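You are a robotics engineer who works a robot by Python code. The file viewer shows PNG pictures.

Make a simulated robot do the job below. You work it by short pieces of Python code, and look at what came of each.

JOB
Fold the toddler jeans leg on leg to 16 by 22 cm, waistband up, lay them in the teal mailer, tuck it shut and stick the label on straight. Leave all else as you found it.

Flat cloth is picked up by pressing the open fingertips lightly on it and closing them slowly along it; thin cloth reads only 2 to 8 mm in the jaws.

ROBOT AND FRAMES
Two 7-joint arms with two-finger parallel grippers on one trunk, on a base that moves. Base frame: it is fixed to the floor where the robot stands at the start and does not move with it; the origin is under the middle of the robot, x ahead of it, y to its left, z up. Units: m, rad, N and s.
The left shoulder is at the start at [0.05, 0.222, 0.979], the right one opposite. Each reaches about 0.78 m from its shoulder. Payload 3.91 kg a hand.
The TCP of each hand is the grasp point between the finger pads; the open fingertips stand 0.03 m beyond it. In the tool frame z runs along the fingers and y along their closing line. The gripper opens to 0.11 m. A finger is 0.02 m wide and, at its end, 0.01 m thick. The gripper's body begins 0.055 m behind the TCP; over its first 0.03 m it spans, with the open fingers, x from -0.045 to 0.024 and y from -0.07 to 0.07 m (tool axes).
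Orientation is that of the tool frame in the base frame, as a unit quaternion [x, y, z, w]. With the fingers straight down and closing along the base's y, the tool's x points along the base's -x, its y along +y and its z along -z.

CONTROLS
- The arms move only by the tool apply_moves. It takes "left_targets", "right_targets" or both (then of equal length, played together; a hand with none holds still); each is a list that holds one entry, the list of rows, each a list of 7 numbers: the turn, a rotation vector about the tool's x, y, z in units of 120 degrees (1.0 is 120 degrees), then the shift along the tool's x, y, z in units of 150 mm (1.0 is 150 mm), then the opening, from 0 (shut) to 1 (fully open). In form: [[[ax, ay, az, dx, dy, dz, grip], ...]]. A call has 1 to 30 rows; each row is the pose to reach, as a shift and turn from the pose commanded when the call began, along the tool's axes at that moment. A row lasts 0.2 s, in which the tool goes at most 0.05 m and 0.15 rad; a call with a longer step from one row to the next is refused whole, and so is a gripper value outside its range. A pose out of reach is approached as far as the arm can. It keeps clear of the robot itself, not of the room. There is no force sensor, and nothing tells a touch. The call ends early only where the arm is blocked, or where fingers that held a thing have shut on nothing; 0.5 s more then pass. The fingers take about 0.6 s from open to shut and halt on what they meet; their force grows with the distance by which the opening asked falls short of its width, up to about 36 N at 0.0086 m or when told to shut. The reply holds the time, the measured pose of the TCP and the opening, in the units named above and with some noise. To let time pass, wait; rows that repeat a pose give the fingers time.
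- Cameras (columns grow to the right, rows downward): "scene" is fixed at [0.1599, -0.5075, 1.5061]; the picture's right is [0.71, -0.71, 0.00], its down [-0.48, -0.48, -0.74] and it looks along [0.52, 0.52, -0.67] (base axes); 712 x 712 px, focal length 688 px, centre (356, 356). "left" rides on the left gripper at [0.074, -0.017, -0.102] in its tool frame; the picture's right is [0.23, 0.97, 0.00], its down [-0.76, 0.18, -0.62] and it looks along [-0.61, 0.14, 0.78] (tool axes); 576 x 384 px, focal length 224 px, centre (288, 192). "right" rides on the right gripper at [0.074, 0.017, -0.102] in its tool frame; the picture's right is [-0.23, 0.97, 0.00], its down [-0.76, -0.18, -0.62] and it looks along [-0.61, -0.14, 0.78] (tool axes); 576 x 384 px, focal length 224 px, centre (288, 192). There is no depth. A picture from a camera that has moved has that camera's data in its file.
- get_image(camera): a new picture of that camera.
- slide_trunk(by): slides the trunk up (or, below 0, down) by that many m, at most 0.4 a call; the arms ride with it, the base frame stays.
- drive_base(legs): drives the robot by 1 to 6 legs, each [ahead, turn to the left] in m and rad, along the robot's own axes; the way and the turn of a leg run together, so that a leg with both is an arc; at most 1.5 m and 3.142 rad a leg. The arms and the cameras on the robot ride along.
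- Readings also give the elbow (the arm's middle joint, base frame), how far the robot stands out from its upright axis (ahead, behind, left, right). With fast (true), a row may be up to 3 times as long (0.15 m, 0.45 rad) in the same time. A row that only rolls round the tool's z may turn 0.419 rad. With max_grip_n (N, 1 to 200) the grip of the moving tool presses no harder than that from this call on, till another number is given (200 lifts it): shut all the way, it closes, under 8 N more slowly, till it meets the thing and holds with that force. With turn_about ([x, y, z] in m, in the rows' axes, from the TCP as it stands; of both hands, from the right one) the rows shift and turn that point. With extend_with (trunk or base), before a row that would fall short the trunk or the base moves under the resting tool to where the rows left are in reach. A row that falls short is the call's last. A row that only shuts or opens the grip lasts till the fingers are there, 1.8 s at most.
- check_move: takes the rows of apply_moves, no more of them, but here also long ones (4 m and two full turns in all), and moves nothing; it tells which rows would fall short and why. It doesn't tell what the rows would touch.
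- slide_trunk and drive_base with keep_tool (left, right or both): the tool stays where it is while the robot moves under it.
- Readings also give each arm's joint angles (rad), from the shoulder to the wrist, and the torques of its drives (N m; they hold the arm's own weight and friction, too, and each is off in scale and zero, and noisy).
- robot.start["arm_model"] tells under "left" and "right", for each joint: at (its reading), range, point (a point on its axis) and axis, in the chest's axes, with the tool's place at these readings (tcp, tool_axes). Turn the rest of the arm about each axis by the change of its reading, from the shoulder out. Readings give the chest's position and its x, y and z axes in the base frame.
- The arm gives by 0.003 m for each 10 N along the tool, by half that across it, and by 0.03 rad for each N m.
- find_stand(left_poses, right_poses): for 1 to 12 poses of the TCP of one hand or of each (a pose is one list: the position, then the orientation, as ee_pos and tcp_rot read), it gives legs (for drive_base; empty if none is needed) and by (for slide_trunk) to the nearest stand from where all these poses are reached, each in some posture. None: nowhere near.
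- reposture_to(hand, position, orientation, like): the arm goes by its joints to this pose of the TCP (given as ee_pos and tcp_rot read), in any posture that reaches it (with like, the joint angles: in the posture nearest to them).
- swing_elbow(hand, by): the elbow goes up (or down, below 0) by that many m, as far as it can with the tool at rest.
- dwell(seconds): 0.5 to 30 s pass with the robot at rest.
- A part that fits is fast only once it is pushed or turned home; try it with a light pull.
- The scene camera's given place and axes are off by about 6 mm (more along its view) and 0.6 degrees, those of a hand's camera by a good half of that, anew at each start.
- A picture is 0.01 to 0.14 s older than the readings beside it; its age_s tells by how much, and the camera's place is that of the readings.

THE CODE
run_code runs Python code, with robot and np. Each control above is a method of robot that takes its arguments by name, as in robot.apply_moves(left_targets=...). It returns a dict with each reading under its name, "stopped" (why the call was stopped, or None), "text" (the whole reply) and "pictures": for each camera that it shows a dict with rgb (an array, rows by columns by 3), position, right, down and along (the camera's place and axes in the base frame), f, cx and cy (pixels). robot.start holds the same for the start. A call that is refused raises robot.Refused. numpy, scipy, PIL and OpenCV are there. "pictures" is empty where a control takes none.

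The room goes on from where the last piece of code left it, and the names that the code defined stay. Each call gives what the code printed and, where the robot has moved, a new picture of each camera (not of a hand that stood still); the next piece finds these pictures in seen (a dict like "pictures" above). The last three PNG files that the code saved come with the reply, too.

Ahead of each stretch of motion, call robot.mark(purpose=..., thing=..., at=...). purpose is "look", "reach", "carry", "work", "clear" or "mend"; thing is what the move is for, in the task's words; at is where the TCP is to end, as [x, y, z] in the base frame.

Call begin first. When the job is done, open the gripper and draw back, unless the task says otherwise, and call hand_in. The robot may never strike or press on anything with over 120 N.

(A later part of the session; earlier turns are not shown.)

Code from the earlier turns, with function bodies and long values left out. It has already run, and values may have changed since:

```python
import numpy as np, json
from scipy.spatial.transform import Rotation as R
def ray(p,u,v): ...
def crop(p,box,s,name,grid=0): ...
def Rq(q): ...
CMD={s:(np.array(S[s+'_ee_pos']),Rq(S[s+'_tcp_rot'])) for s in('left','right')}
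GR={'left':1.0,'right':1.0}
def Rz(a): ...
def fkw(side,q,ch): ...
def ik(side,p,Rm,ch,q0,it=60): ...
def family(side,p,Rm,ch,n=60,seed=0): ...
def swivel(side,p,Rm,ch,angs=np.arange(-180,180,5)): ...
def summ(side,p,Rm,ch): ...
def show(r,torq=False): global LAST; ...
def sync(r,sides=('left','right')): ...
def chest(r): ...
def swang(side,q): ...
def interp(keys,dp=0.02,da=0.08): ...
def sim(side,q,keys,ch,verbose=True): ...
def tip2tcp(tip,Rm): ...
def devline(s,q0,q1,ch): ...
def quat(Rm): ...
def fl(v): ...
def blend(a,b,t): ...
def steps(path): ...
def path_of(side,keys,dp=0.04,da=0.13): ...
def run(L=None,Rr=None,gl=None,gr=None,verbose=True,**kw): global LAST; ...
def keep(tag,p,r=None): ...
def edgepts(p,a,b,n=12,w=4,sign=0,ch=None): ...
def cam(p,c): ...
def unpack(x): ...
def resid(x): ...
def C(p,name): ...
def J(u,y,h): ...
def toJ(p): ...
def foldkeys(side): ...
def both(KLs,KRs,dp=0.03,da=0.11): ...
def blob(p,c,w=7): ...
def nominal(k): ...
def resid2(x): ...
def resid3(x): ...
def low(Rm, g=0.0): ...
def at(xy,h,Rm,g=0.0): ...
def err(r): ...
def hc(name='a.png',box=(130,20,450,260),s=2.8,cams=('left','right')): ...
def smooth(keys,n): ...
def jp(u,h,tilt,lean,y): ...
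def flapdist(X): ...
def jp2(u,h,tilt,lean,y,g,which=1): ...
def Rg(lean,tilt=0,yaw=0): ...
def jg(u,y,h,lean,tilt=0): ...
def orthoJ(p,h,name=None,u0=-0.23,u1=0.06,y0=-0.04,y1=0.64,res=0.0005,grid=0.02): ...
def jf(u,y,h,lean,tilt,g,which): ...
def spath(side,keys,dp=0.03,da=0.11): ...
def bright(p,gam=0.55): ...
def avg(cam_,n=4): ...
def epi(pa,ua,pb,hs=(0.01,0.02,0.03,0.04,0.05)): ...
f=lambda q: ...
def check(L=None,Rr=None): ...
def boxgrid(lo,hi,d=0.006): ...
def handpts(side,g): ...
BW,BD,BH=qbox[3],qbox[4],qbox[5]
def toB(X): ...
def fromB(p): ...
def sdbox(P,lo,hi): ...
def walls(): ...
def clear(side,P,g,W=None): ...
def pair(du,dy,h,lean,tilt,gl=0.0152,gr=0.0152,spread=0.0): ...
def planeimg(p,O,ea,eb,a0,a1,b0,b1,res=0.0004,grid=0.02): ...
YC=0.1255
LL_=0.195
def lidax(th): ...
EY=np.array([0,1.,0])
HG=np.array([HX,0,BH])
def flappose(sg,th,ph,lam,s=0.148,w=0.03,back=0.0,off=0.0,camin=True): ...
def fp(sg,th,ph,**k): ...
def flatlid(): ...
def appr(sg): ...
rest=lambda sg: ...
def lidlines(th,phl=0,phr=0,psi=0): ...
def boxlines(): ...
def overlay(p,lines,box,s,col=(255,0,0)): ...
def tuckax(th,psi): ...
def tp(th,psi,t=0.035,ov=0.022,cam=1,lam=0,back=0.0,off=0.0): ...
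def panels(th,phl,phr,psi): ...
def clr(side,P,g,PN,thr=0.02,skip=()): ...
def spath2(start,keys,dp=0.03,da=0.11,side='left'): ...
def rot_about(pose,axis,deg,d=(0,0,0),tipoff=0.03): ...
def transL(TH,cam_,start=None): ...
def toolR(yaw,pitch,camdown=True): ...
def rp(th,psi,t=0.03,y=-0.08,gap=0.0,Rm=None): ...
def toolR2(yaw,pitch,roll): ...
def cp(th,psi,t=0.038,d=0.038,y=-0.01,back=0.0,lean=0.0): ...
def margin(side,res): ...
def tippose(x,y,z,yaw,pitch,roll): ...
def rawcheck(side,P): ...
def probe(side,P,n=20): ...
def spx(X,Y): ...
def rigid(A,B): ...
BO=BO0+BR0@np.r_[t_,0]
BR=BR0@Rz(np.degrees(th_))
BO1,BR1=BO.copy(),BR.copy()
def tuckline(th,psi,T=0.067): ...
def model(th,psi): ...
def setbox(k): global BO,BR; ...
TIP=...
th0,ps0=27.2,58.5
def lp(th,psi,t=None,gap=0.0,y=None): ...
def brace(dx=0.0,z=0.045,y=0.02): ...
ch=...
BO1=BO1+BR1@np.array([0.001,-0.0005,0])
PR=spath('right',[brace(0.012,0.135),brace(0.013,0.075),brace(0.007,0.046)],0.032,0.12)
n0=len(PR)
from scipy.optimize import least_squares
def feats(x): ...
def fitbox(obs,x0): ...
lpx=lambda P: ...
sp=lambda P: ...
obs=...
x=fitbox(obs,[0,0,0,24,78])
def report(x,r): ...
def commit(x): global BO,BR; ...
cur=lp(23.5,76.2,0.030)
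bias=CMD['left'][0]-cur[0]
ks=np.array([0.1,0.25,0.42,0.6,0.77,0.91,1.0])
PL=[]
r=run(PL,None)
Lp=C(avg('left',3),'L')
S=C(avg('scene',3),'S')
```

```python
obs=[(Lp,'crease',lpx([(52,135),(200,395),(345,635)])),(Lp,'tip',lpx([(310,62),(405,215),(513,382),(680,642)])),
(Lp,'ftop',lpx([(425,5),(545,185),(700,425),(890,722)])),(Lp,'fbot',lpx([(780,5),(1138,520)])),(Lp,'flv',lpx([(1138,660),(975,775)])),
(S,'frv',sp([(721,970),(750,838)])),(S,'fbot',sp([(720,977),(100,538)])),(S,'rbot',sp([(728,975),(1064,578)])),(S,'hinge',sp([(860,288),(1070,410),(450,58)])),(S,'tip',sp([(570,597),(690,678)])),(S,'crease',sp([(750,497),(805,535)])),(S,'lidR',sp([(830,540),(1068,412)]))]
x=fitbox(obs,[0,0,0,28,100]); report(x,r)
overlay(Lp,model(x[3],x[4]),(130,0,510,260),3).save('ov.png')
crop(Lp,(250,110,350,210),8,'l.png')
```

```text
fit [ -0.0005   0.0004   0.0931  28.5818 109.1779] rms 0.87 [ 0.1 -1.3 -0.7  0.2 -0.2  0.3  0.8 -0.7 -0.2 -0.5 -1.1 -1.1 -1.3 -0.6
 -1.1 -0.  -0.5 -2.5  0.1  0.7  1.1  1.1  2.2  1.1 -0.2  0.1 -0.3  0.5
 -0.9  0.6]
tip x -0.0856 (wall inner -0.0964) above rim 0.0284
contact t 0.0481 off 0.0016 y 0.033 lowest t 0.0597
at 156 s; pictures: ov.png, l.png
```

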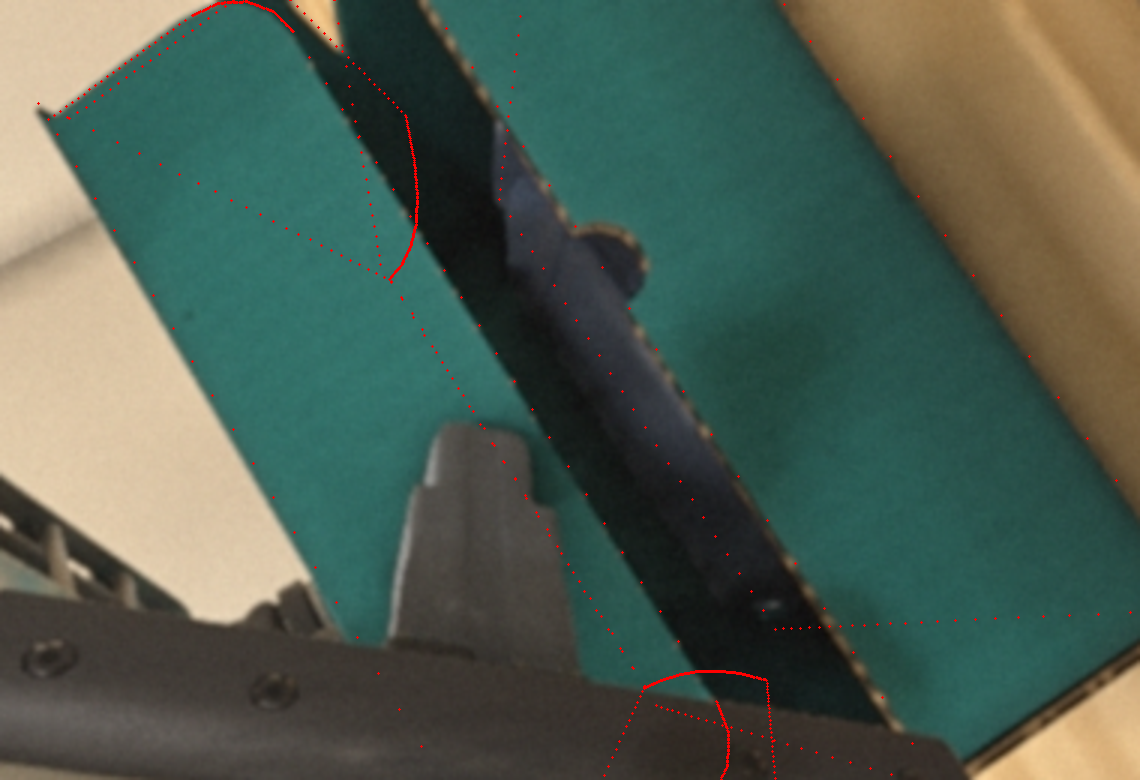

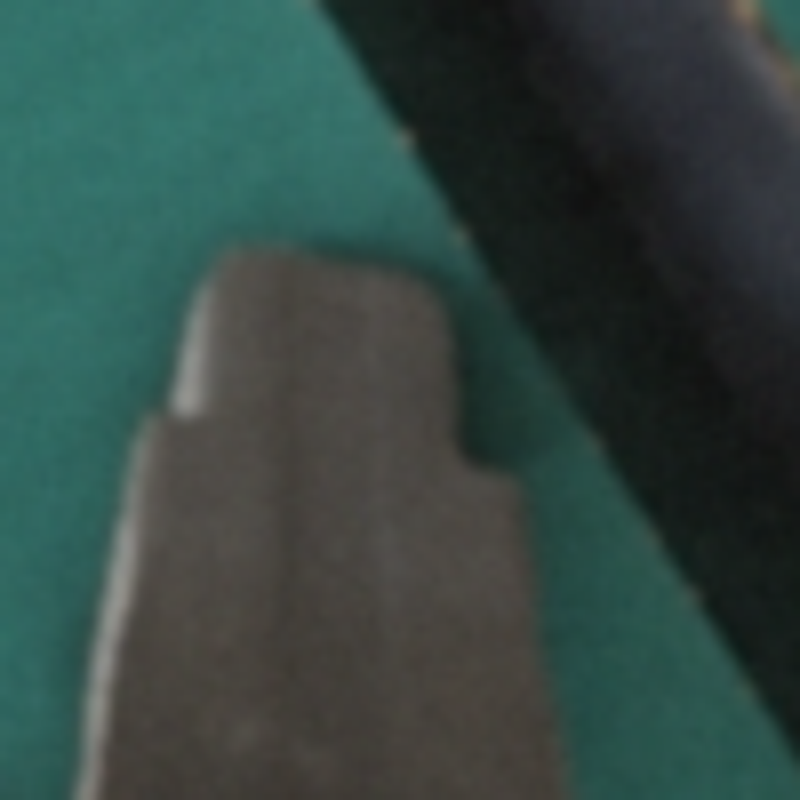

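```python
commit(x); print((BR.T@CMD['left'][1]).round(2))
FC=np.array([[sx*0.01,yy,0.03] for sx in(1,-1) for yy in(0,0.01)])   # tip corners of finger +y at gap 0
def straddle(th,psi,t,Rm,cl=0.0,cu=0.0,y=0.034,gap=None):
    u,n=lidax(th); et,en=tuckax(th,psi); Cr=HG+u*LL_; Rb=BR.T@Rm
    T=FC@Rb.T; d=T@en; w=np.exp((d-d.max())/0.0007); c=(T*w[:,None]).sum(0)/w.sum()
    p0=Cr+et*t+EY*y-en*(0.0015+cl)-c          # TCP at gap 0
    U=np.vstack([FC,FC-[0,0,0.0]])*[1,-1,1]
    if gap is None:
        X=p0+U@Rb.T; h=(-(X-Cr)@n-0.0015).min(); gap=(cu-h)/(Rb[:,1]@n)
    p=p0-Rb[:,1]*gap/2; X=p0+U@Rb.T-Rb[:,1]*gap; i=np.argmin(-(X-Cr)@n)
    return (fromB(p),Rm),gap,round(float(-(X[i]-Cr)@u),4)
def Rstr(pitch,lean):
    b=np.radians(pitch); l=np.radians(lean); z0=np.array([np.cos(b),0,-np.sin(b)]); yv=np.array([-np.sin(b),0,-np.cos(b)])
    z=z0*np.cos(l)-EY*np.sin(l); return BR@np.c_[np.cross(yv,z),yv,z]
qL0=np.array(r['left_joint angles'])
for lean in(40,50):
    print('lean',lean); K=[]
    for th,psi,t,pt,cl,cu in((28.6,92,0.042,45,0,0.012),(27,95,0.038,45,0,0),(23,110,0.033,40,0,0),(15,107,0.030,36,0,0),(13,100,0.032,45,0.01,0),(0,90,0.035,60,0.03,0)):
        P_,g,d=straddle(th,psi,t,Rstr(pt,lean),cl,cu); K.append(P_); print((th,psi),'gap %.4f'%g,'d',d,end=' '); clr('left',[P_],g,panels(th,90,90,psi),0.02)
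    q,res=sim('left',qL0,[CMD['left']]+K,ch); print(margin('left',res),rawcheck('left',K))
```

```text
[[-0.7   0.12  0.71]
 [-0.49  0.64 -0.59]
 [-0.53 -0.76 -0.39]]
lean 40
(28.6, 92) gap 0.0578 d 0.0163  clr left {'lid': (0.012, 'f-', 0), 'tuck': (-0.0, 'f+', 0)}
(27, 95) gap 0.0415 d 0.0146  clr left {'lid': (0.0, 'f-', 0), 'tuck': (-0.0, 'f+', 0)}
(23, 110) gap 0.0345 d 0.02  clr left {'lid': (-0.0, 'f-', 0), 'tuck': (-0.0, 'f+', 0)}
(15, 107) gap 0.0328 d 0.0191  clr left {'front': (0.0123, 'f+', 0), 'lid': (0.0, 'f-', 0), 'tuck': (-0.0, 'f+', 0)}
(13, 100) gap 0.0413 d 0.0161  clr left {'front': (0.013, 'f+', 0), 'lid': (0.0, 'f-', 0), 'tuck': (0.0088, 'f-', 0)}
(0, 90) gap 0.0730 d 0.0317  clr left {'lid': (0.0, 'f-', 0)}
    [ 0.551 -0.139  0.971] q [ 0.19 -0.2  -1.03  1.86 -0.16 -1.16  2.38] sw 35 elb [0.318 0.2   0.938] ely 0.200 0.241 
    [ 0.547 -0.139  0.963] q [ 0.18 -0.19 -1.04  1.85 -0.17 -1.13  2.39] sw 37 elb [0.313 0.203 0.936] ely 0.203 0.203 
    [ 0.548 -0.139  0.949] q [ 0.16 -0.15 -1.07  1.82 -0.26 -1.02  2.41] sw 42 elb [0.307 0.213 0.933] ely 0.207 0.213 
    [ 0.539 -0.14   0.924] q [ 0.11 -0.12 -1.11  1.78 -0.38 -0.9   2.46] sw 47 elb [0.292 0.224 0.928] ely 0.217 0.224 
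    [ 0.533 -0.14   0.921] q [ 0.11 -0.14 -1.07  1.8  -0.23 -1.01  2.44] sw 44 elb [0.295 0.217 0.93 ] ely 0.217 0.222 
    [ 0.533 -0.14   0.882] q [ 0.13 -0.16 -0.99  1.7   0.01 -1.06  2.43] sw 39 elb [0.302 0.211 0.932] ely 0.211 0.216 
[1.26 0.2  1.14 0.65 2.37 0.85 0.55] every row is in reach
lean 50
(28.6, 92) gap 0.0578 d 0.0163  clr left {'lid': (0.012, 'f-', 0), 'tuck': (-0.0, 'f+', 0)}
(27, 95) gap 0.0415 d 0.0146  clr left {'lid': (-0.0, 'f-', 0), 'tuck': (-0.0, 'f+', 0)}
(23, 110) gap 0.0345 d 0.02  clr left {'lid': (0.0, 'f-', 0), 'tuck': (-0.0, 'f+', 0)}
(15, 107) gap 0.0328 d 0.0191  clr left {'front': (0.0123, 'f+', 0), 'lid': (0.0, 'f-', 0), 'tuck': (-0.0, 'f+', 0)}
(13, 100) gap 0.0413 d 0.0161  clr left {'front': (0.013, 'f+', 0), 'lid': (-0.0, 'f-', 0), 'tuck': (0.0088, 'f-', 0)}
(0, 90) gap 0.0730 d 0.0317  clr left {'front': (0.0154, 'body', 0), 'Lwall': (0.0155, 'body', 0), 'lid': (0.0, 'f-', 0), 'tuck': (0.0167, 'body', 0)}
    [ 0.552 -0.134  0.969] q [ 0.24 -0.07 -1.02  1.89  0.07 -0.98  2.35] sw 41 elb [0.333 0.237 0.935] ely 0.237 0.243 
    [ 0.548 -0.134  0.961] q [ 0.23 -0.07 -1.03  1.88  0.06 -0.95  2.35] sw 42 elb [0.328 0.24  0.933] ely 0.240 0.240 
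    [ 0.55  -0.134  0.947] q [ 0.2  -0.04 -1.05  1.84 -0.02 -0.84  2.34] sw 45 elb [0.321 0.247 0.931] ely 0.242 0.247 
    [ 0.541 -0.135  0.923] q [ 0.14 -0.02 -1.07  1.8  -0.13 -0.72  2.34] sw 49 elb [0.303 0.253 0.926] ely 0.249 0.253 
    [ 0.534 -0.135  0.92 ] q [ 0.16 -0.03 -1.06  1.81 -0.   -0.82  2.36] sw 47 elb [0.308 0.25  0.927] ely 0.250 0.252 
    [ 0.534 -0.135  0.88 ] q [ 0.19 -0.04 -1.01  1.71  0.23 -0.86  2.39] sw 46 elb [0.317 0.249 0.929] ely 0.249 0.250 
[1.29 0.33 1.14 0.63 2.37 0.91 0.61] every row is in reach
at 156 s; pictures: scene
```

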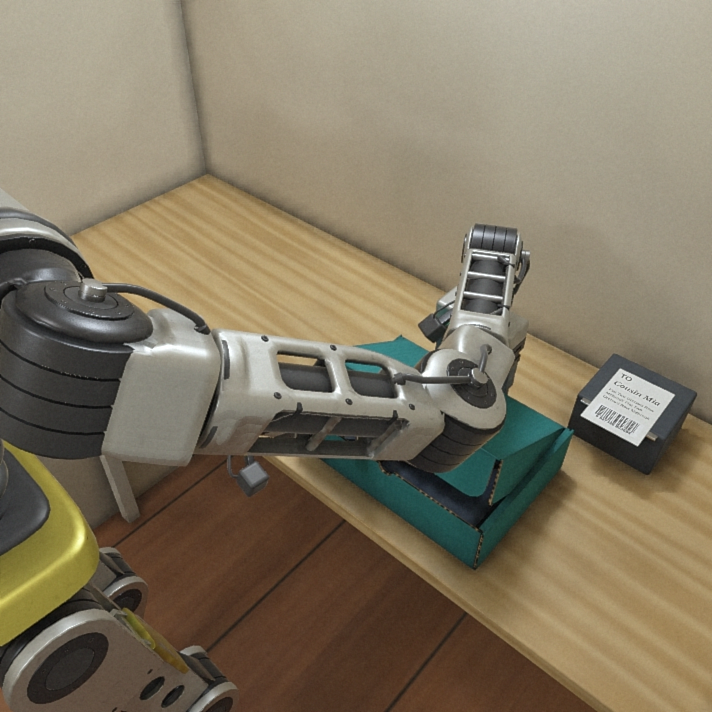

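```python
R0=CMD['left'][1]; R1=Rstr(50,45); print(np.degrees(R.from_matrix(R0.T@R1).magnitude()))
Pe,ge,de=straddle(28.6,93,0.041,R1,0,0.014); print(ge,de)
rows=[(104,0.0,0.0),(97,0.012,0.0),(93,0.028,0.0),(93,0.044,0.04),(93,0.058,0.13),(93,0.066,0.26),(93,0.066,0.39),(93,0.066,0.52),(93,0.066,0.65),(93,0.066,0.78),(93,0.066,0.9),(93,0.066,1.0)]
PL=[];G=[];PN=[]
for psi,g,k in rows:
    Rm=blend((np.zeros(3),R0),(np.zeros(3),R1),k)[1]
    P_,_,d=straddle(28.6,psi,0.047-0.006*k,Rm,0.0,gap=g); PL.append(P_); G.append(g); PN.append(panels(28.6,90,90,psi))
# smooth positions a little
Pp=np.array([p for p,_ in PL]); Ps=Pp.copy(); Ps[4:-1]=(Pp[3:-2]+2*Pp[4:-1]+Pp[5:])/4; PL=[(p,Rm) for p,(_,Rm) in zip(Ps,PL)]
print(toB(CMD['left'][0]).round(4)); print(toB(Ps).round(4)); print(steps([CMD['left']]+PL))
for i in range(len(PL)):
    H=handpts('left',G[i]); o=[]
    for nm in('f+','f-'):
        X=toB(PL[i][0]+H[nm]@PL[i][1].T); o.append([round(float(sdbox((X-O)@A,lo,hi).min()),4) for O,A,lo,hi in(PN[i]['tuck'],PN[i]['lid'])])
    print(i,o)
```

```text
68.86126803341017
0.0606804830442412 0.0228
[-0.1098  0.0411  0.1346]
[[-0.116   0.0404  0.1369]
 [-0.1221  0.0365  0.1435]
 [-0.126   0.0313  0.1509]
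 [-0.1256  0.0266  0.1586]
 [-0.1214  0.0245  0.1673]
 [-0.1157  0.0249  0.1742]
 [-0.1094  0.0281  0.1775]
 [-0.1037  0.0327  0.1778]
 [-0.0988  0.0373  0.1769]
 [-0.094   0.0414  0.176 ]
 [-0.0894  0.045   0.1754]
 [-0.0853  0.0481  0.1746]]
(np.float64(0.009889701534875846), 0.15624126105657268)
0 [[-0.0, 0.0385], [0.003, 0.0324]]
1 [[-0.0, 0.0393], [0.0085, 0.0281]]
2 [[-0.0, 0.0396], [0.0165, 0.027]]
3 [[-0.0, 0.039], [0.022, 0.0253]]
4 [[-0.0009, 0.0376], [0.023, 0.0244]]
5 [[-0.0006, 0.0371], [0.0242, 0.0245]]
6 [[-0.0003, 0.0358], [0.0236, 0.0232]]
7 [[-0.0, 0.0365], [0.0222, 0.0214]]
8 [[-0.0002, 0.0378], [0.0214, 0.0201]]
9 [[-0.0001, 0.0383], [0.0224, 0.0209]]
10 [[0.0001, 0.0377], [0.0246, 0.0201]]
11 [[-0.0, 0.0365], [0.0275, 0.019]]
at 156 s; pictures: none, as the robot has not moved
```

```python
rows=[(104,0.0,0.0),(97,0.012,0.0),(93,0.028,0.02),(93,0.044,0.09),(93,0.056,0.2),(93,0.062,0.32),(93,0.062,0.44),(93,0.062,0.56),(93,0.062,0.68),(93,0.062,0.8),(93,0.062,0.91),(93,0.062,1.0)]
PL=[];G=[]
for psi,g,k in rows:
    Rm=blend((np.zeros(3),R0),(np.zeros(3),R1),k)[1]
    P_,_,d=straddle(28.6,psi,0.047-0.006*k,Rm,0.0,gap=g); PL.append(P_); G.append(g)
Pp=np.array([p for p,_ in PL]); Ps=Pp.copy(); Ps[4:-1]=(Pp[3:-2]+2*Pp[4:-1]+Pp[5:])/4; PL=[(p,Rm) for p,(_,Rm) in zip(Ps,PL)]
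print(steps([CMD['left']]+PL))
robot.mark(purpose="mend",thing="front crease of the teal mailer's lid",at=[float(v) for v in PL[-1][0]])
r=run(PL,None,[g/0.11 for g in G]); err(r)
Lp=C(avg('left',3),'L'); S=C(avg('scene',3),'S')
overlay(Lp,model(28.6,93),(130,0,510,260),3).save('ov.png'); overlay(S,model(28.6,93),(295,325,595,585),4).save('s.png')
```

```text
(np.float64(0.01019684445005673), 0.1442227025137595)
t 158.5 stopped None base [0.2057, 0.0556, 0.01] chest [0.2034, 0.0528, 1.2196] out [0.59, 0.29, 0.29, 0.41]
  left [0.5562, -0.1364, 0.9715] [-0.544, 0.691, -0.476, -0.02] gap 0.0624 elb [0.364, 0.231, 0.947] q [0.356, -0.096, -1.066, 1.862, 0.077, -1.133, 2.519] 
  right [0.7526, -0.1534, 0.8749] [-0.031, 1.0, 0.003, 0.002] gap 0.085 elb [0.497, -0.286, 1.088] q [1.037, 0.473, -1.108, 1.1, 1.068, -1.518, 0.476] 
  err left [-1.3 -0.2 -0.6] mm [0.    0.009 0.   ] [6.59, -4.53, 3.17, 4.78, -0.93, 0.56, -0.12] gap 0.0624
  err right [ 1.  -0.4  1.2] mm [ 0.006 -0.004  0.001] [11.81, 1.15, 3.08, 2.8, 0.25, -0.56, 0.08] gap 0.085
at 158 s; pictures: scene, left, ov.png, s.png
```

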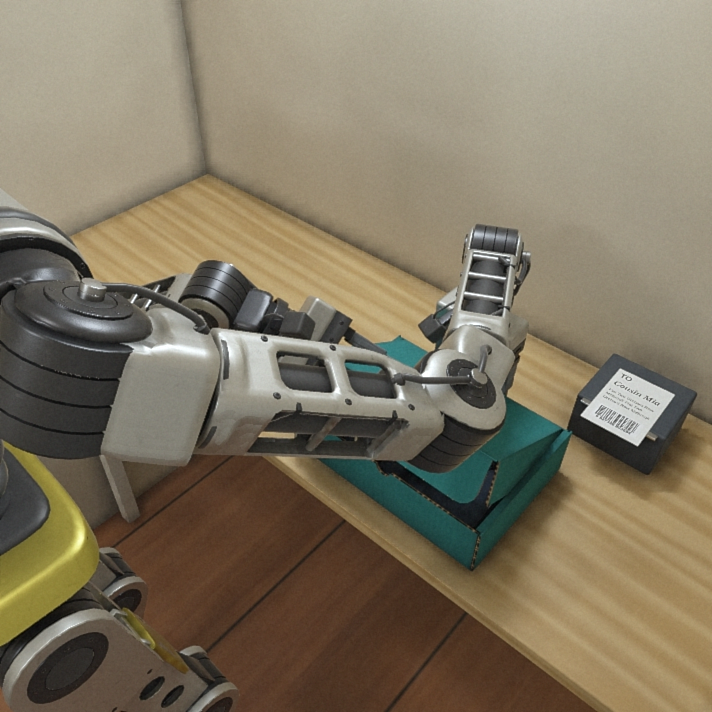

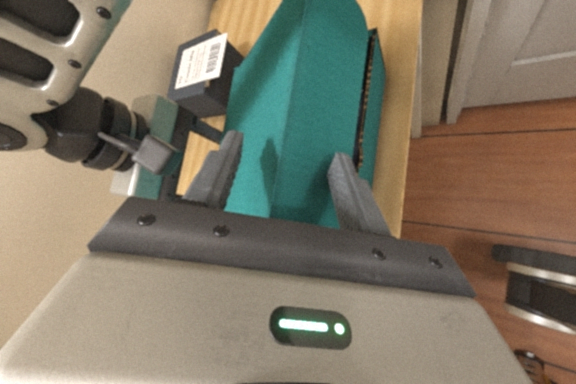

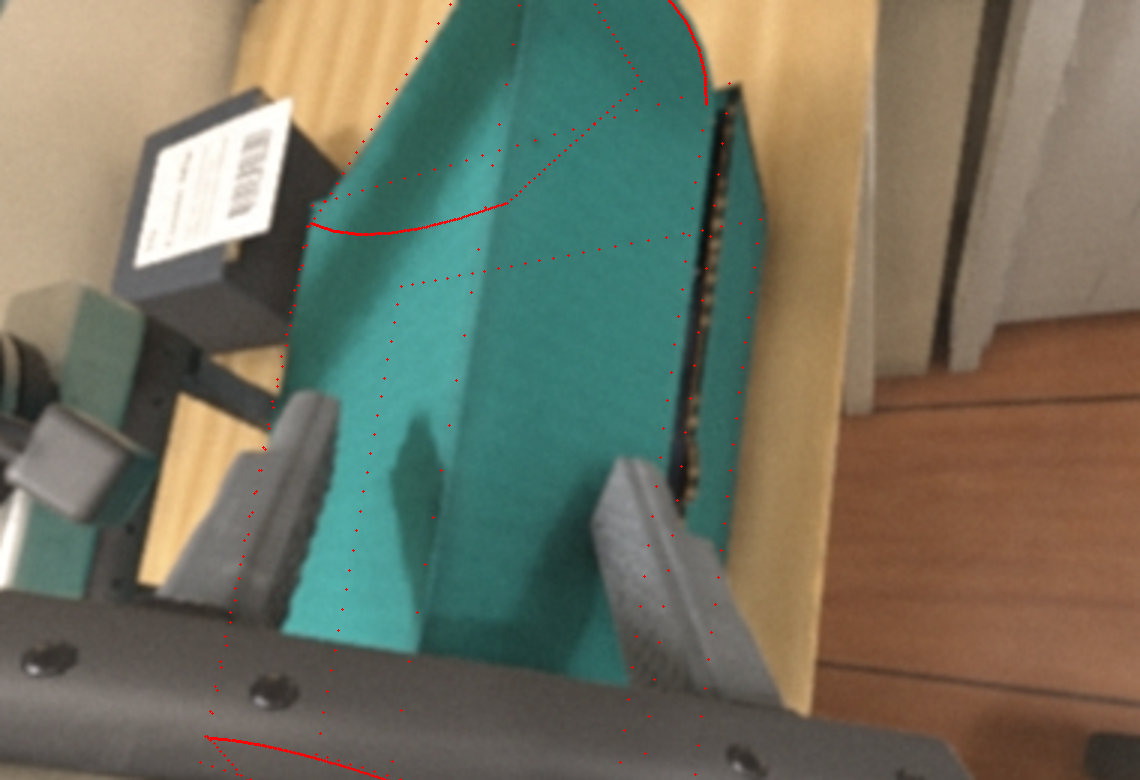

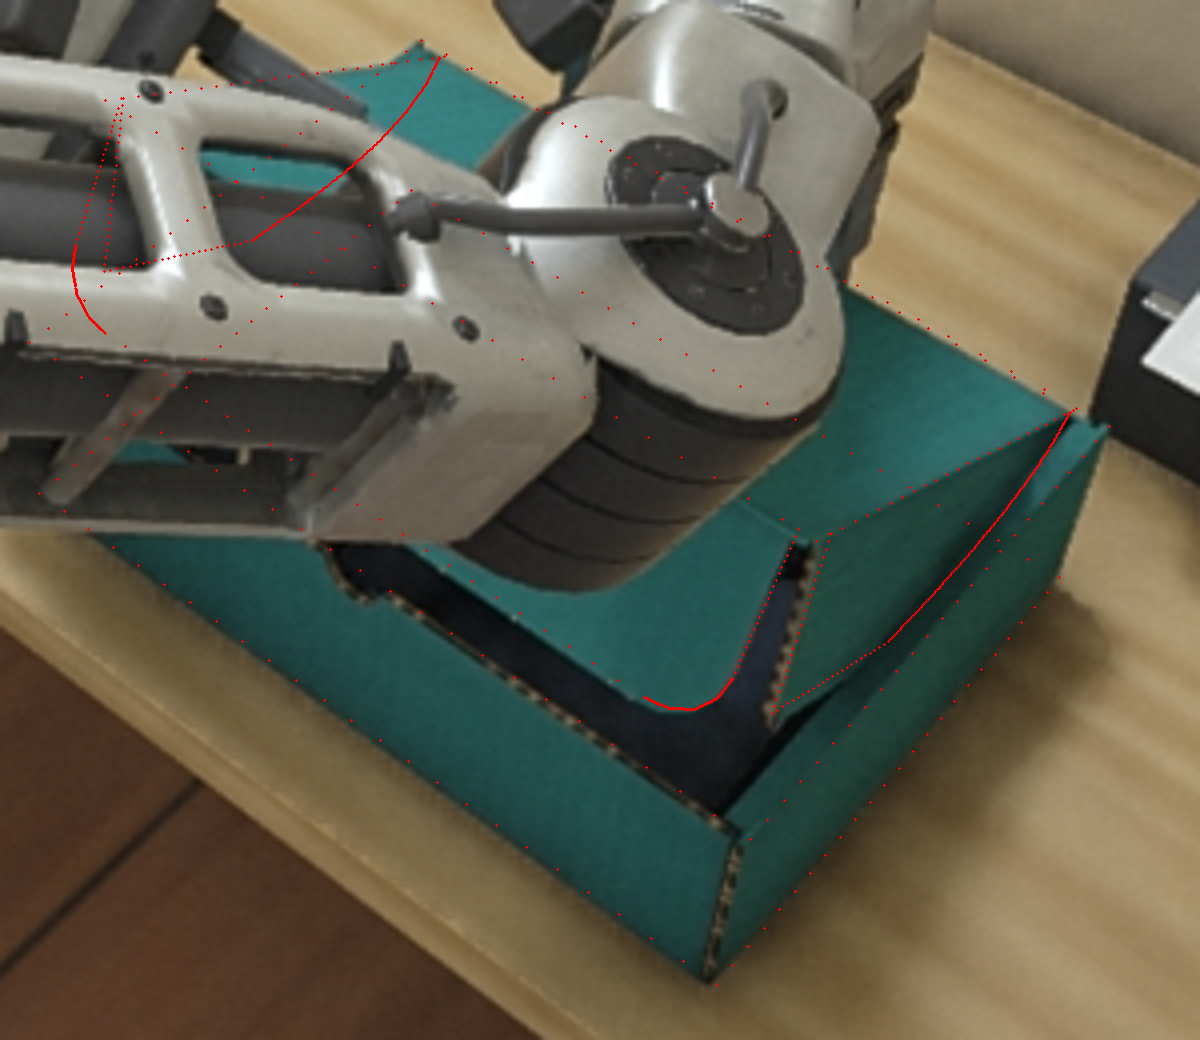

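```python
PL=[];G=[]
for th,psi,pt,cu,b in((28.2,95,50,0.009,0.0),(27.6,98,49,0.004,0.0005),(26.6,102,47.5,0.001,0.001),(25.3,106,46,0,0.0015),(23.9,109,44.5,0,0.002),(22.8,110.5,43.5,0,0.002),(22.3,111,43,0,0.002)):
    P_,g,d=straddle(th,psi,0.040,Rstr(pt,45),0,cu); PL.append((P_[0]+BR@[b,0,0],P_[1])); G.append(g); print(th,psi,round(g,4),d)
robot.mark(purpose="work",thing="tuck flap of the teal mailer",at=[float(v) for v in PL[-1][0]])
r=run(PL,None,[g/0.11 for g in G]); err(r)
Lp=C(avg('left',3),'L'); S=C(avg('scene',3),'S')
overlay(Lp,model(22.3,111),(130,0,510,260),3).save('ov.png'); overlay(S,model(22.3,111),(295,325,595,585),4).save('s.png')
```

```text
28.2 95 0.0544 0.0222
27.6 98 0.0487 0.0218
26.6 102 0.0449 0.0229
25.3 106 0.0431 0.0248
23.9 109 0.0425 0.0266
22.8 110.5 0.0422 0.0275
22.3 111 0.0421 0.0278
t 160.2 stopped None base [0.2057, 0.0556, 0.01] chest [0.2033, 0.0528, 1.2196] out [0.59, 0.29, 0.29, 0.41]
  left [0.5519, -0.137, 0.9431] [-0.512, 0.693, -0.507, 0.025] gap 0.0429 elb [0.344, 0.243, 0.938] q [0.288, -0.051, -1.121, 1.82, -0.079, -0.967, 2.515] 
  right [0.7526, -0.1534, 0.8749] [-0.031, 1.0, 0.002, 0.002] gap 0.085 elb [0.497, -0.286, 1.088] q [1.037, 0.473, -1.108, 1.1, 1.068, -1.517, 0.476] 
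  err left [-3.1 -0.7  0.9] mm [-0.     0.005 -0.002] [5.93, -4.08, 3.17, 3.75, -1.12, 0.47, -0.04] gap 0.0429
  err right [ 1.  -0.4  1.2] mm [ 0.004 -0.004  0.001] [11.85, 1.42, 3.0, 2.65, 0.3, -0.54, 0.08] gap 0.085
at 160 s; pictures: scene, left, ov.png, s.png
```

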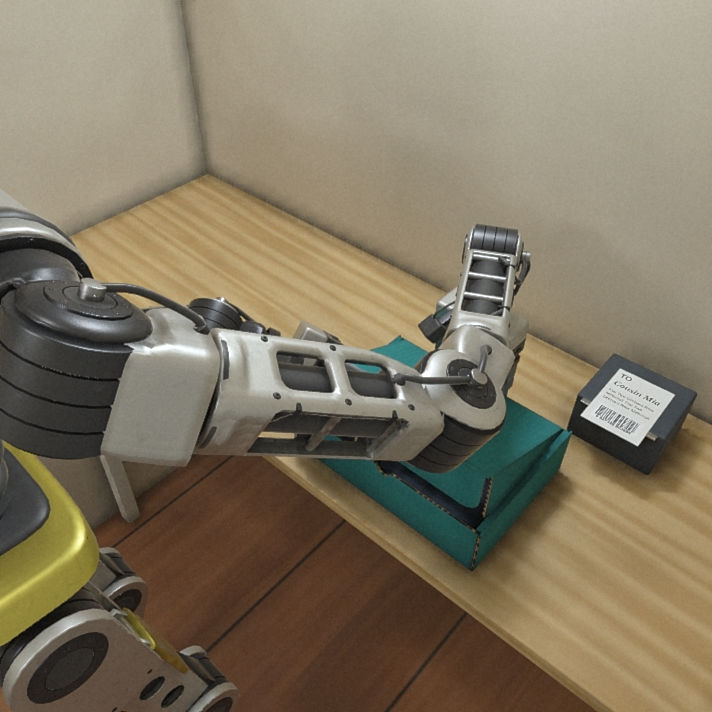

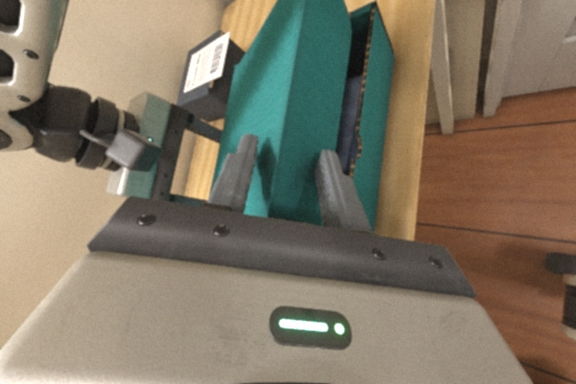

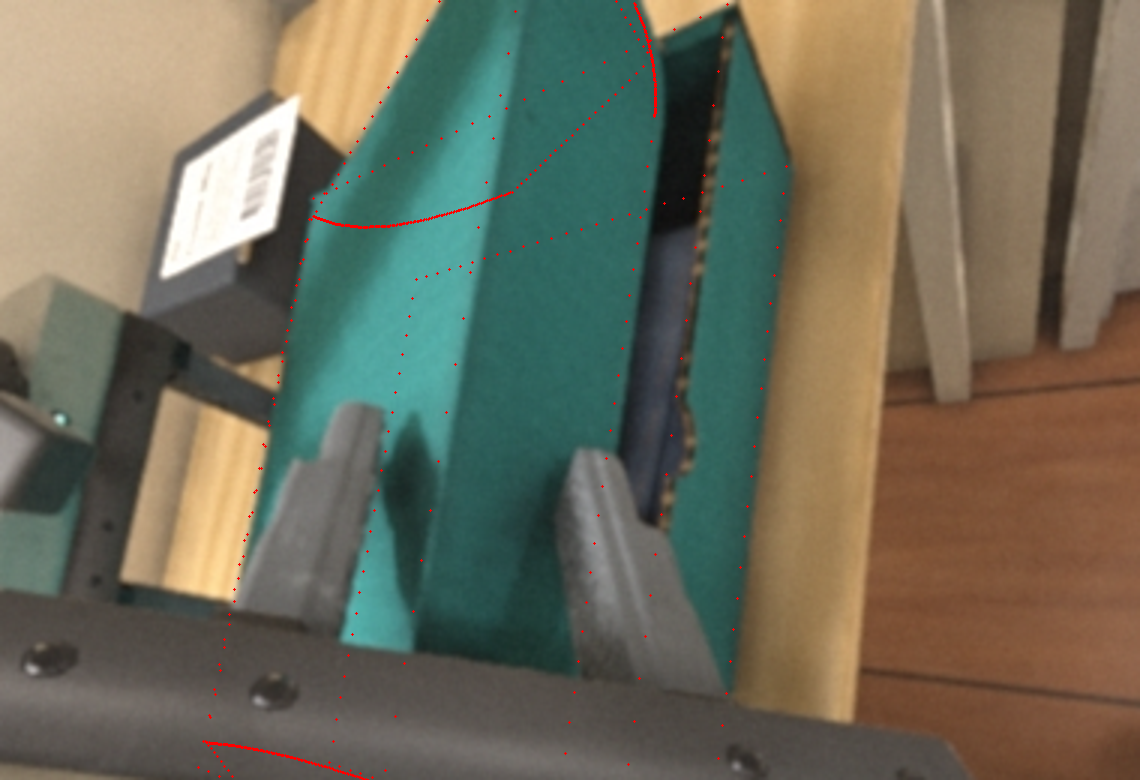

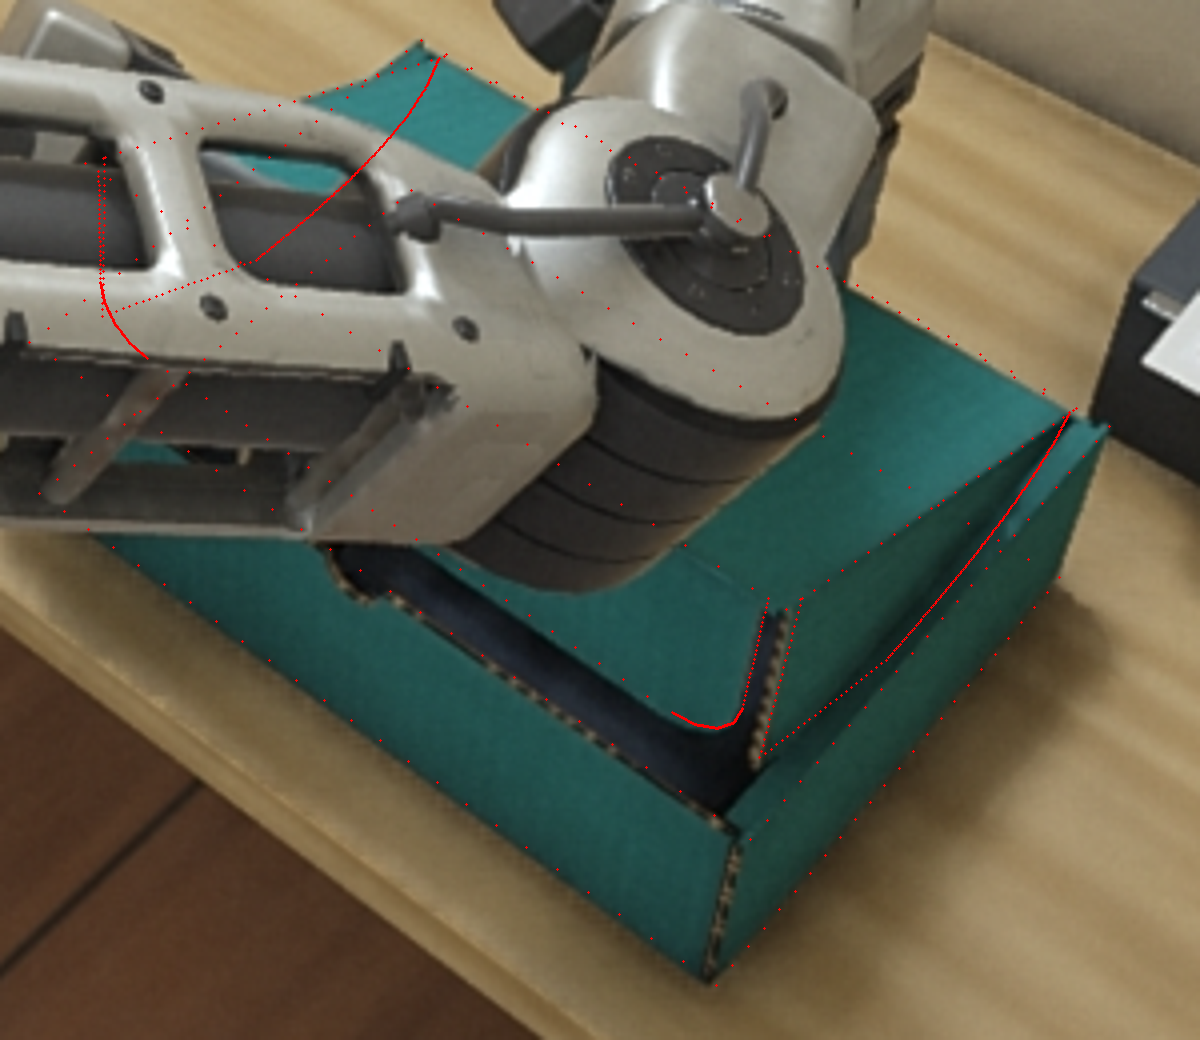

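```python
PL=[];G=[];PN=[]
for th,psi,pt in((21.2,111,42.3),(19.6,111,41.3),(18.0,110.5,40.3),(16.7,109.7,39.5),(16.0,109,39)):
    P_,g,d=straddle(th,psi,0.040,Rstr(pt,45),0,0); PL.append((P_[0]+BR@[0.0015,0,0],P_[1])); G.append(g); PN.append(panels(th,90,90,psi)); print(th,psi,round(g,4),d)
clr('left',PL,G,PN,0.02)
r=run(PL,None); err(r)
Lp=C(avg('left',3),'L'); S=C(avg('scene',3),'S')
overlay(Lp,model(16,109),(130,0,510,260),3).save('ov.png'); overlay(S,model(16,109),(295,325,595,585),4).save('s.png')
```

```text
21.2 111 0.0422 0.0281
19.6 111 0.0424 0.0286
18.0 110.5 0.0427 0.0288
16.7 109.7 0.043 0.0287
16.0 109 0.0432 0.0285
 clr left {'front': (0.0065, 'f+', 4), 'lid': (0.0004, 'f-', 3), 'tuck': (-0.0015, 'f+', 0)}
t 161.6 stopped None base [0.2057, 0.0556, 0.01] chest [0.2034, 0.0529, 1.2198] out [0.59, 0.29, 0.29, 0.41]
  left [0.5464, -0.1371, 0.9224] [-0.494, 0.692, -0.524, 0.052] gap 0.0435 elb [0.339, 0.253, 0.935] q [0.272, -0.016, -1.18, 1.778, -0.202, -0.866, 2.585] 
  right [0.7526, -0.1534, 0.8749] [-0.031, 1.0, 0.002, 0.002] gap 0.085 elb [0.497, -0.286, 1.088] q [1.037, 0.473, -1.108, 1.1, 1.068, -1.517, 0.476] 
  err left [-2.1 -0.4  0.6] mm [-0.     0.001  0.001] [5.48, -3.94, 3.71, 4.04, -0.67, 0.35, 0.06] gap 0.0435
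  err right [ 1.  -0.4  1.2] mm [ 0.004 -0.004  0.001] [11.98, 0.91, 2.86, 2.73, 0.23, -0.59, 0.14] gap 0.085
at 162 s; pictures: scene, left, ov.png, s.png
```

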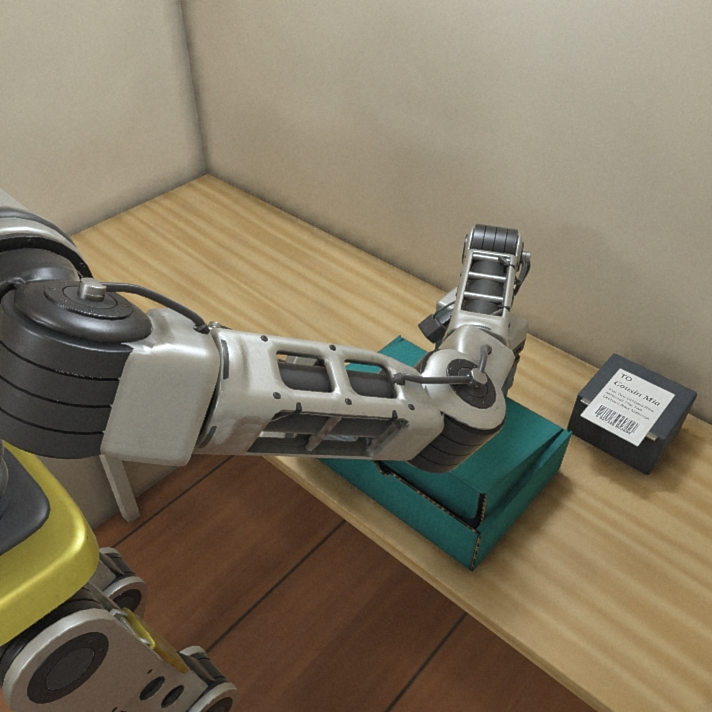

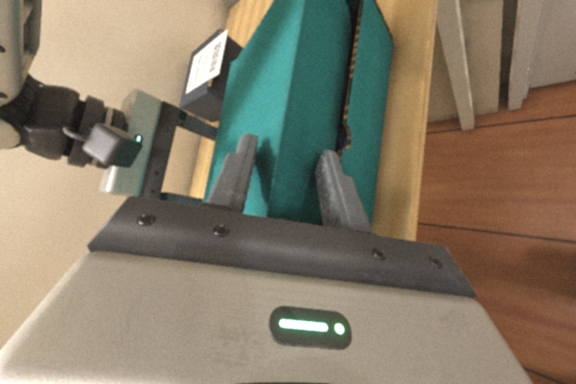

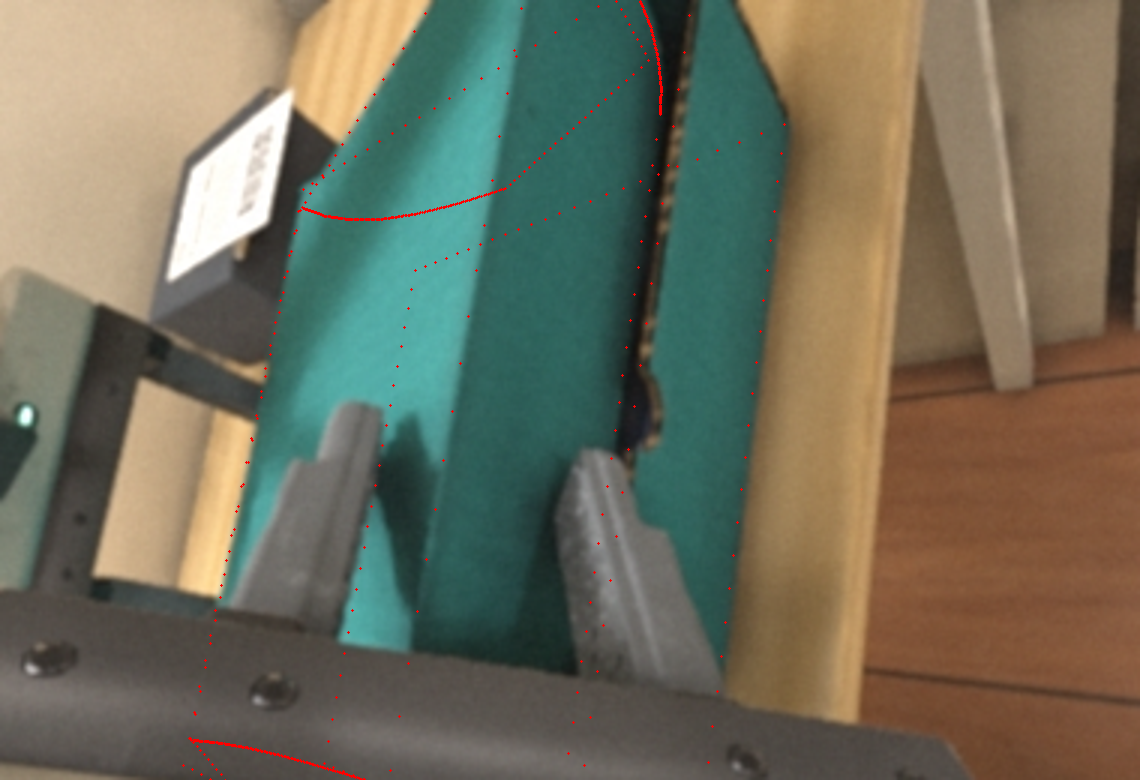

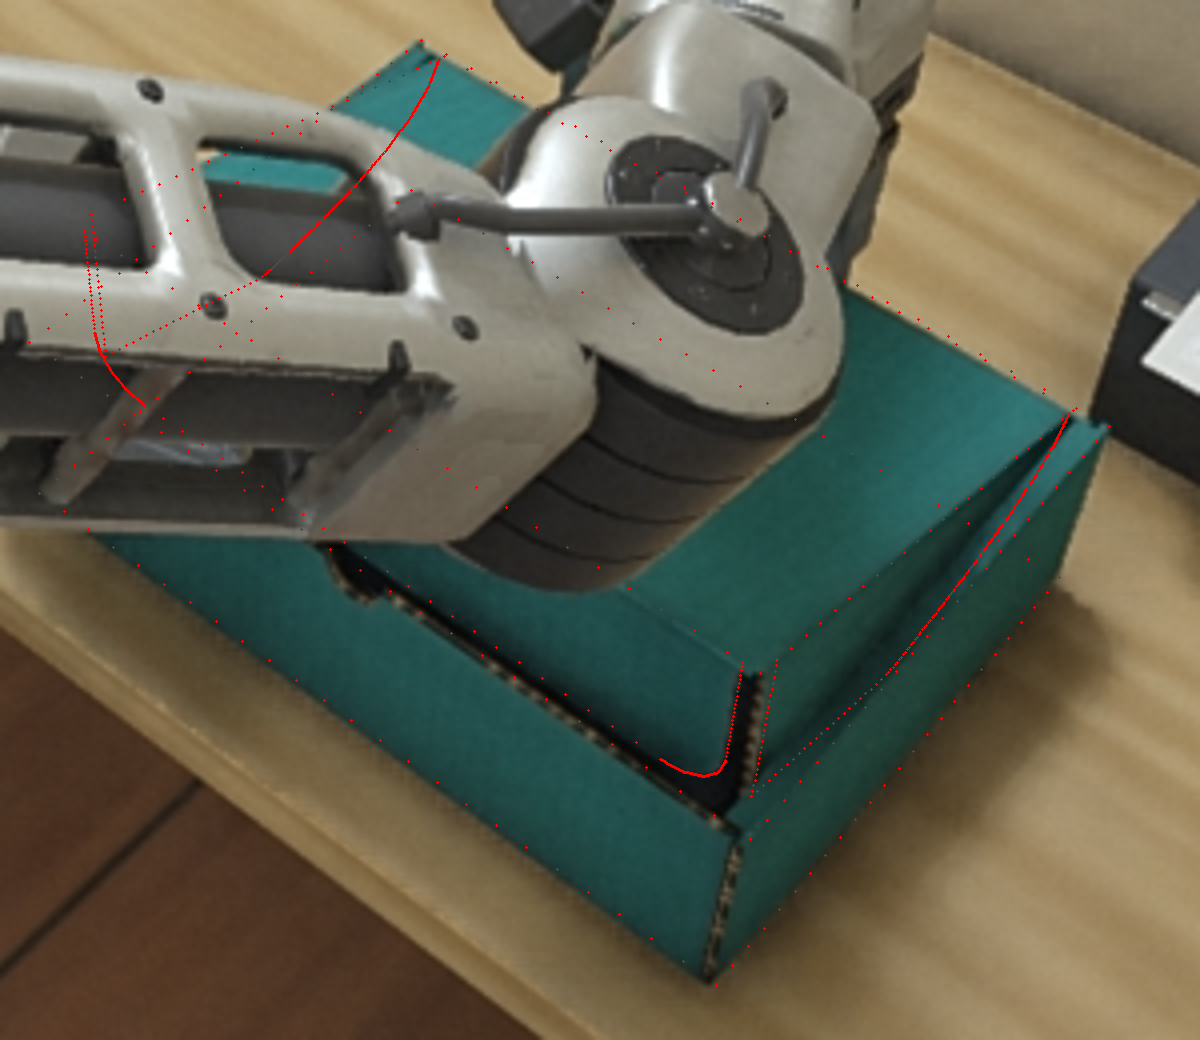

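```python
def upper(th,d,Rm,gap,cu=0.0,y=None):
    u,n=lidax(th); Cr=HG+u*LL_; Rb=BR.T@Rm
    T=(FC*[1,-1,1]-[0,gap/2,0])@Rb.T; dd=T@n; w=np.exp((dd-dd.max())/0.0007); c=(T*w[:,None]).sum(0)/w.sum()
    return fromB(Cr-u*d+EY*(0.034 if y is None else y)-n*(0.0015+cu)-c),Rm
g0=GR['left']*0.11; print(g0, (upper(16,0.0285,Rstr(39,45),g0)[0]-CMD['left'][0]).round(4))
PL=[];G=[];PN=[]
for th,pt,g in((15.7,43,g0),(15.2,50,g0),(14,57,g0),(12,63,0.046),(9.5,67,0.05),(7,69,0.053),(4.5,70,0.053),(2.2,70,0.053),(0.6,70,0.053),(-0.5,70,0.053)):
    PL.append(upper(th,0.0285,Rstr(pt,45),g)); G.append(g); PN.append(panels(max(th,0),90,90,90+th*0.75))
for i in range(len(PL)): clr('left',[PL[i]],G[i],PN[i],0.015,skip=('lid',))
print(steps([CMD['left']]+PL))
if check(PL,None):
    robot.mark(purpose="work",thing="lid of the teal mailer",at=[float(v) for v in PL[-1][0]])
    r=run(PL,None,[g/0.11 for g in G]); err(r)
    Lp=C(avg('left',3),'L'); S=C(avg('scene',3),'S'); Rp=C(avg('right',3),'R')
    overlay(Lp,model(0,90),(130,0,510,260),3).save('ov.png'); crop(S,(295,325,595,585),4,'s.png')
```

```text
0.04209773246424561 [-0.0011 -0.0001  0.0004]
 clr left {'front': (0.0084, 'f+', 0), 'tuck': (-0.001, 'f+', 0)}
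 clr left {'front': (0.012, 'f+', 0), 'tuck': (0.0007, 'f+', 0)}
 clr left {'tuck': (0.004, 'f+', 0)}
 clr left {'tuck': (0.01, 'f+', 0)}
 clr left {}
 clr left {}
 clr left {}
 clr left {}
 clr left {}
 clr left {}
(np.float64(0.006818704423214733), 0.1221730476396031)
check: every row is in reach
t 164.1 stopped None base [0.2057, 0.0556, 0.01] chest [0.2036, 0.0529, 1.2197] out [0.59, 0.29, 0.29, 0.41]
  left [0.5407, -0.1367, 0.8916] [-0.617, 0.671, -0.387, -0.138] gap 0.0536 elb [0.354, 0.24, 0.942] q [0.318, -0.065, -1.038, 1.693, 0.318, -1.058, 2.578] 
  right [0.7524, -0.1534, 0.8748] [-0.03, 1.0, 0.003, 0.001] gap 0.085 elb [0.497, -0.287, 1.088] q [1.037, 0.475, -1.108, 1.1, 1.07, -1.518, 0.478] 
  err left [-0.4  0.4  0.6] mm [ 0.    -0.008  0.007] [4.75, -4.55, 1.45, 3.6, 0.13, 0.33, 0.04] gap 0.0536
  err right [ 0.8 -0.4  1.1] mm [ 0.006 -0.002 -0.001] [11.78, 1.23, 2.96, 2.57, 0.19, -0.41, 0.06] gap 0.085
at 164 s; pictures: scene, left, ov.png, s.png
```

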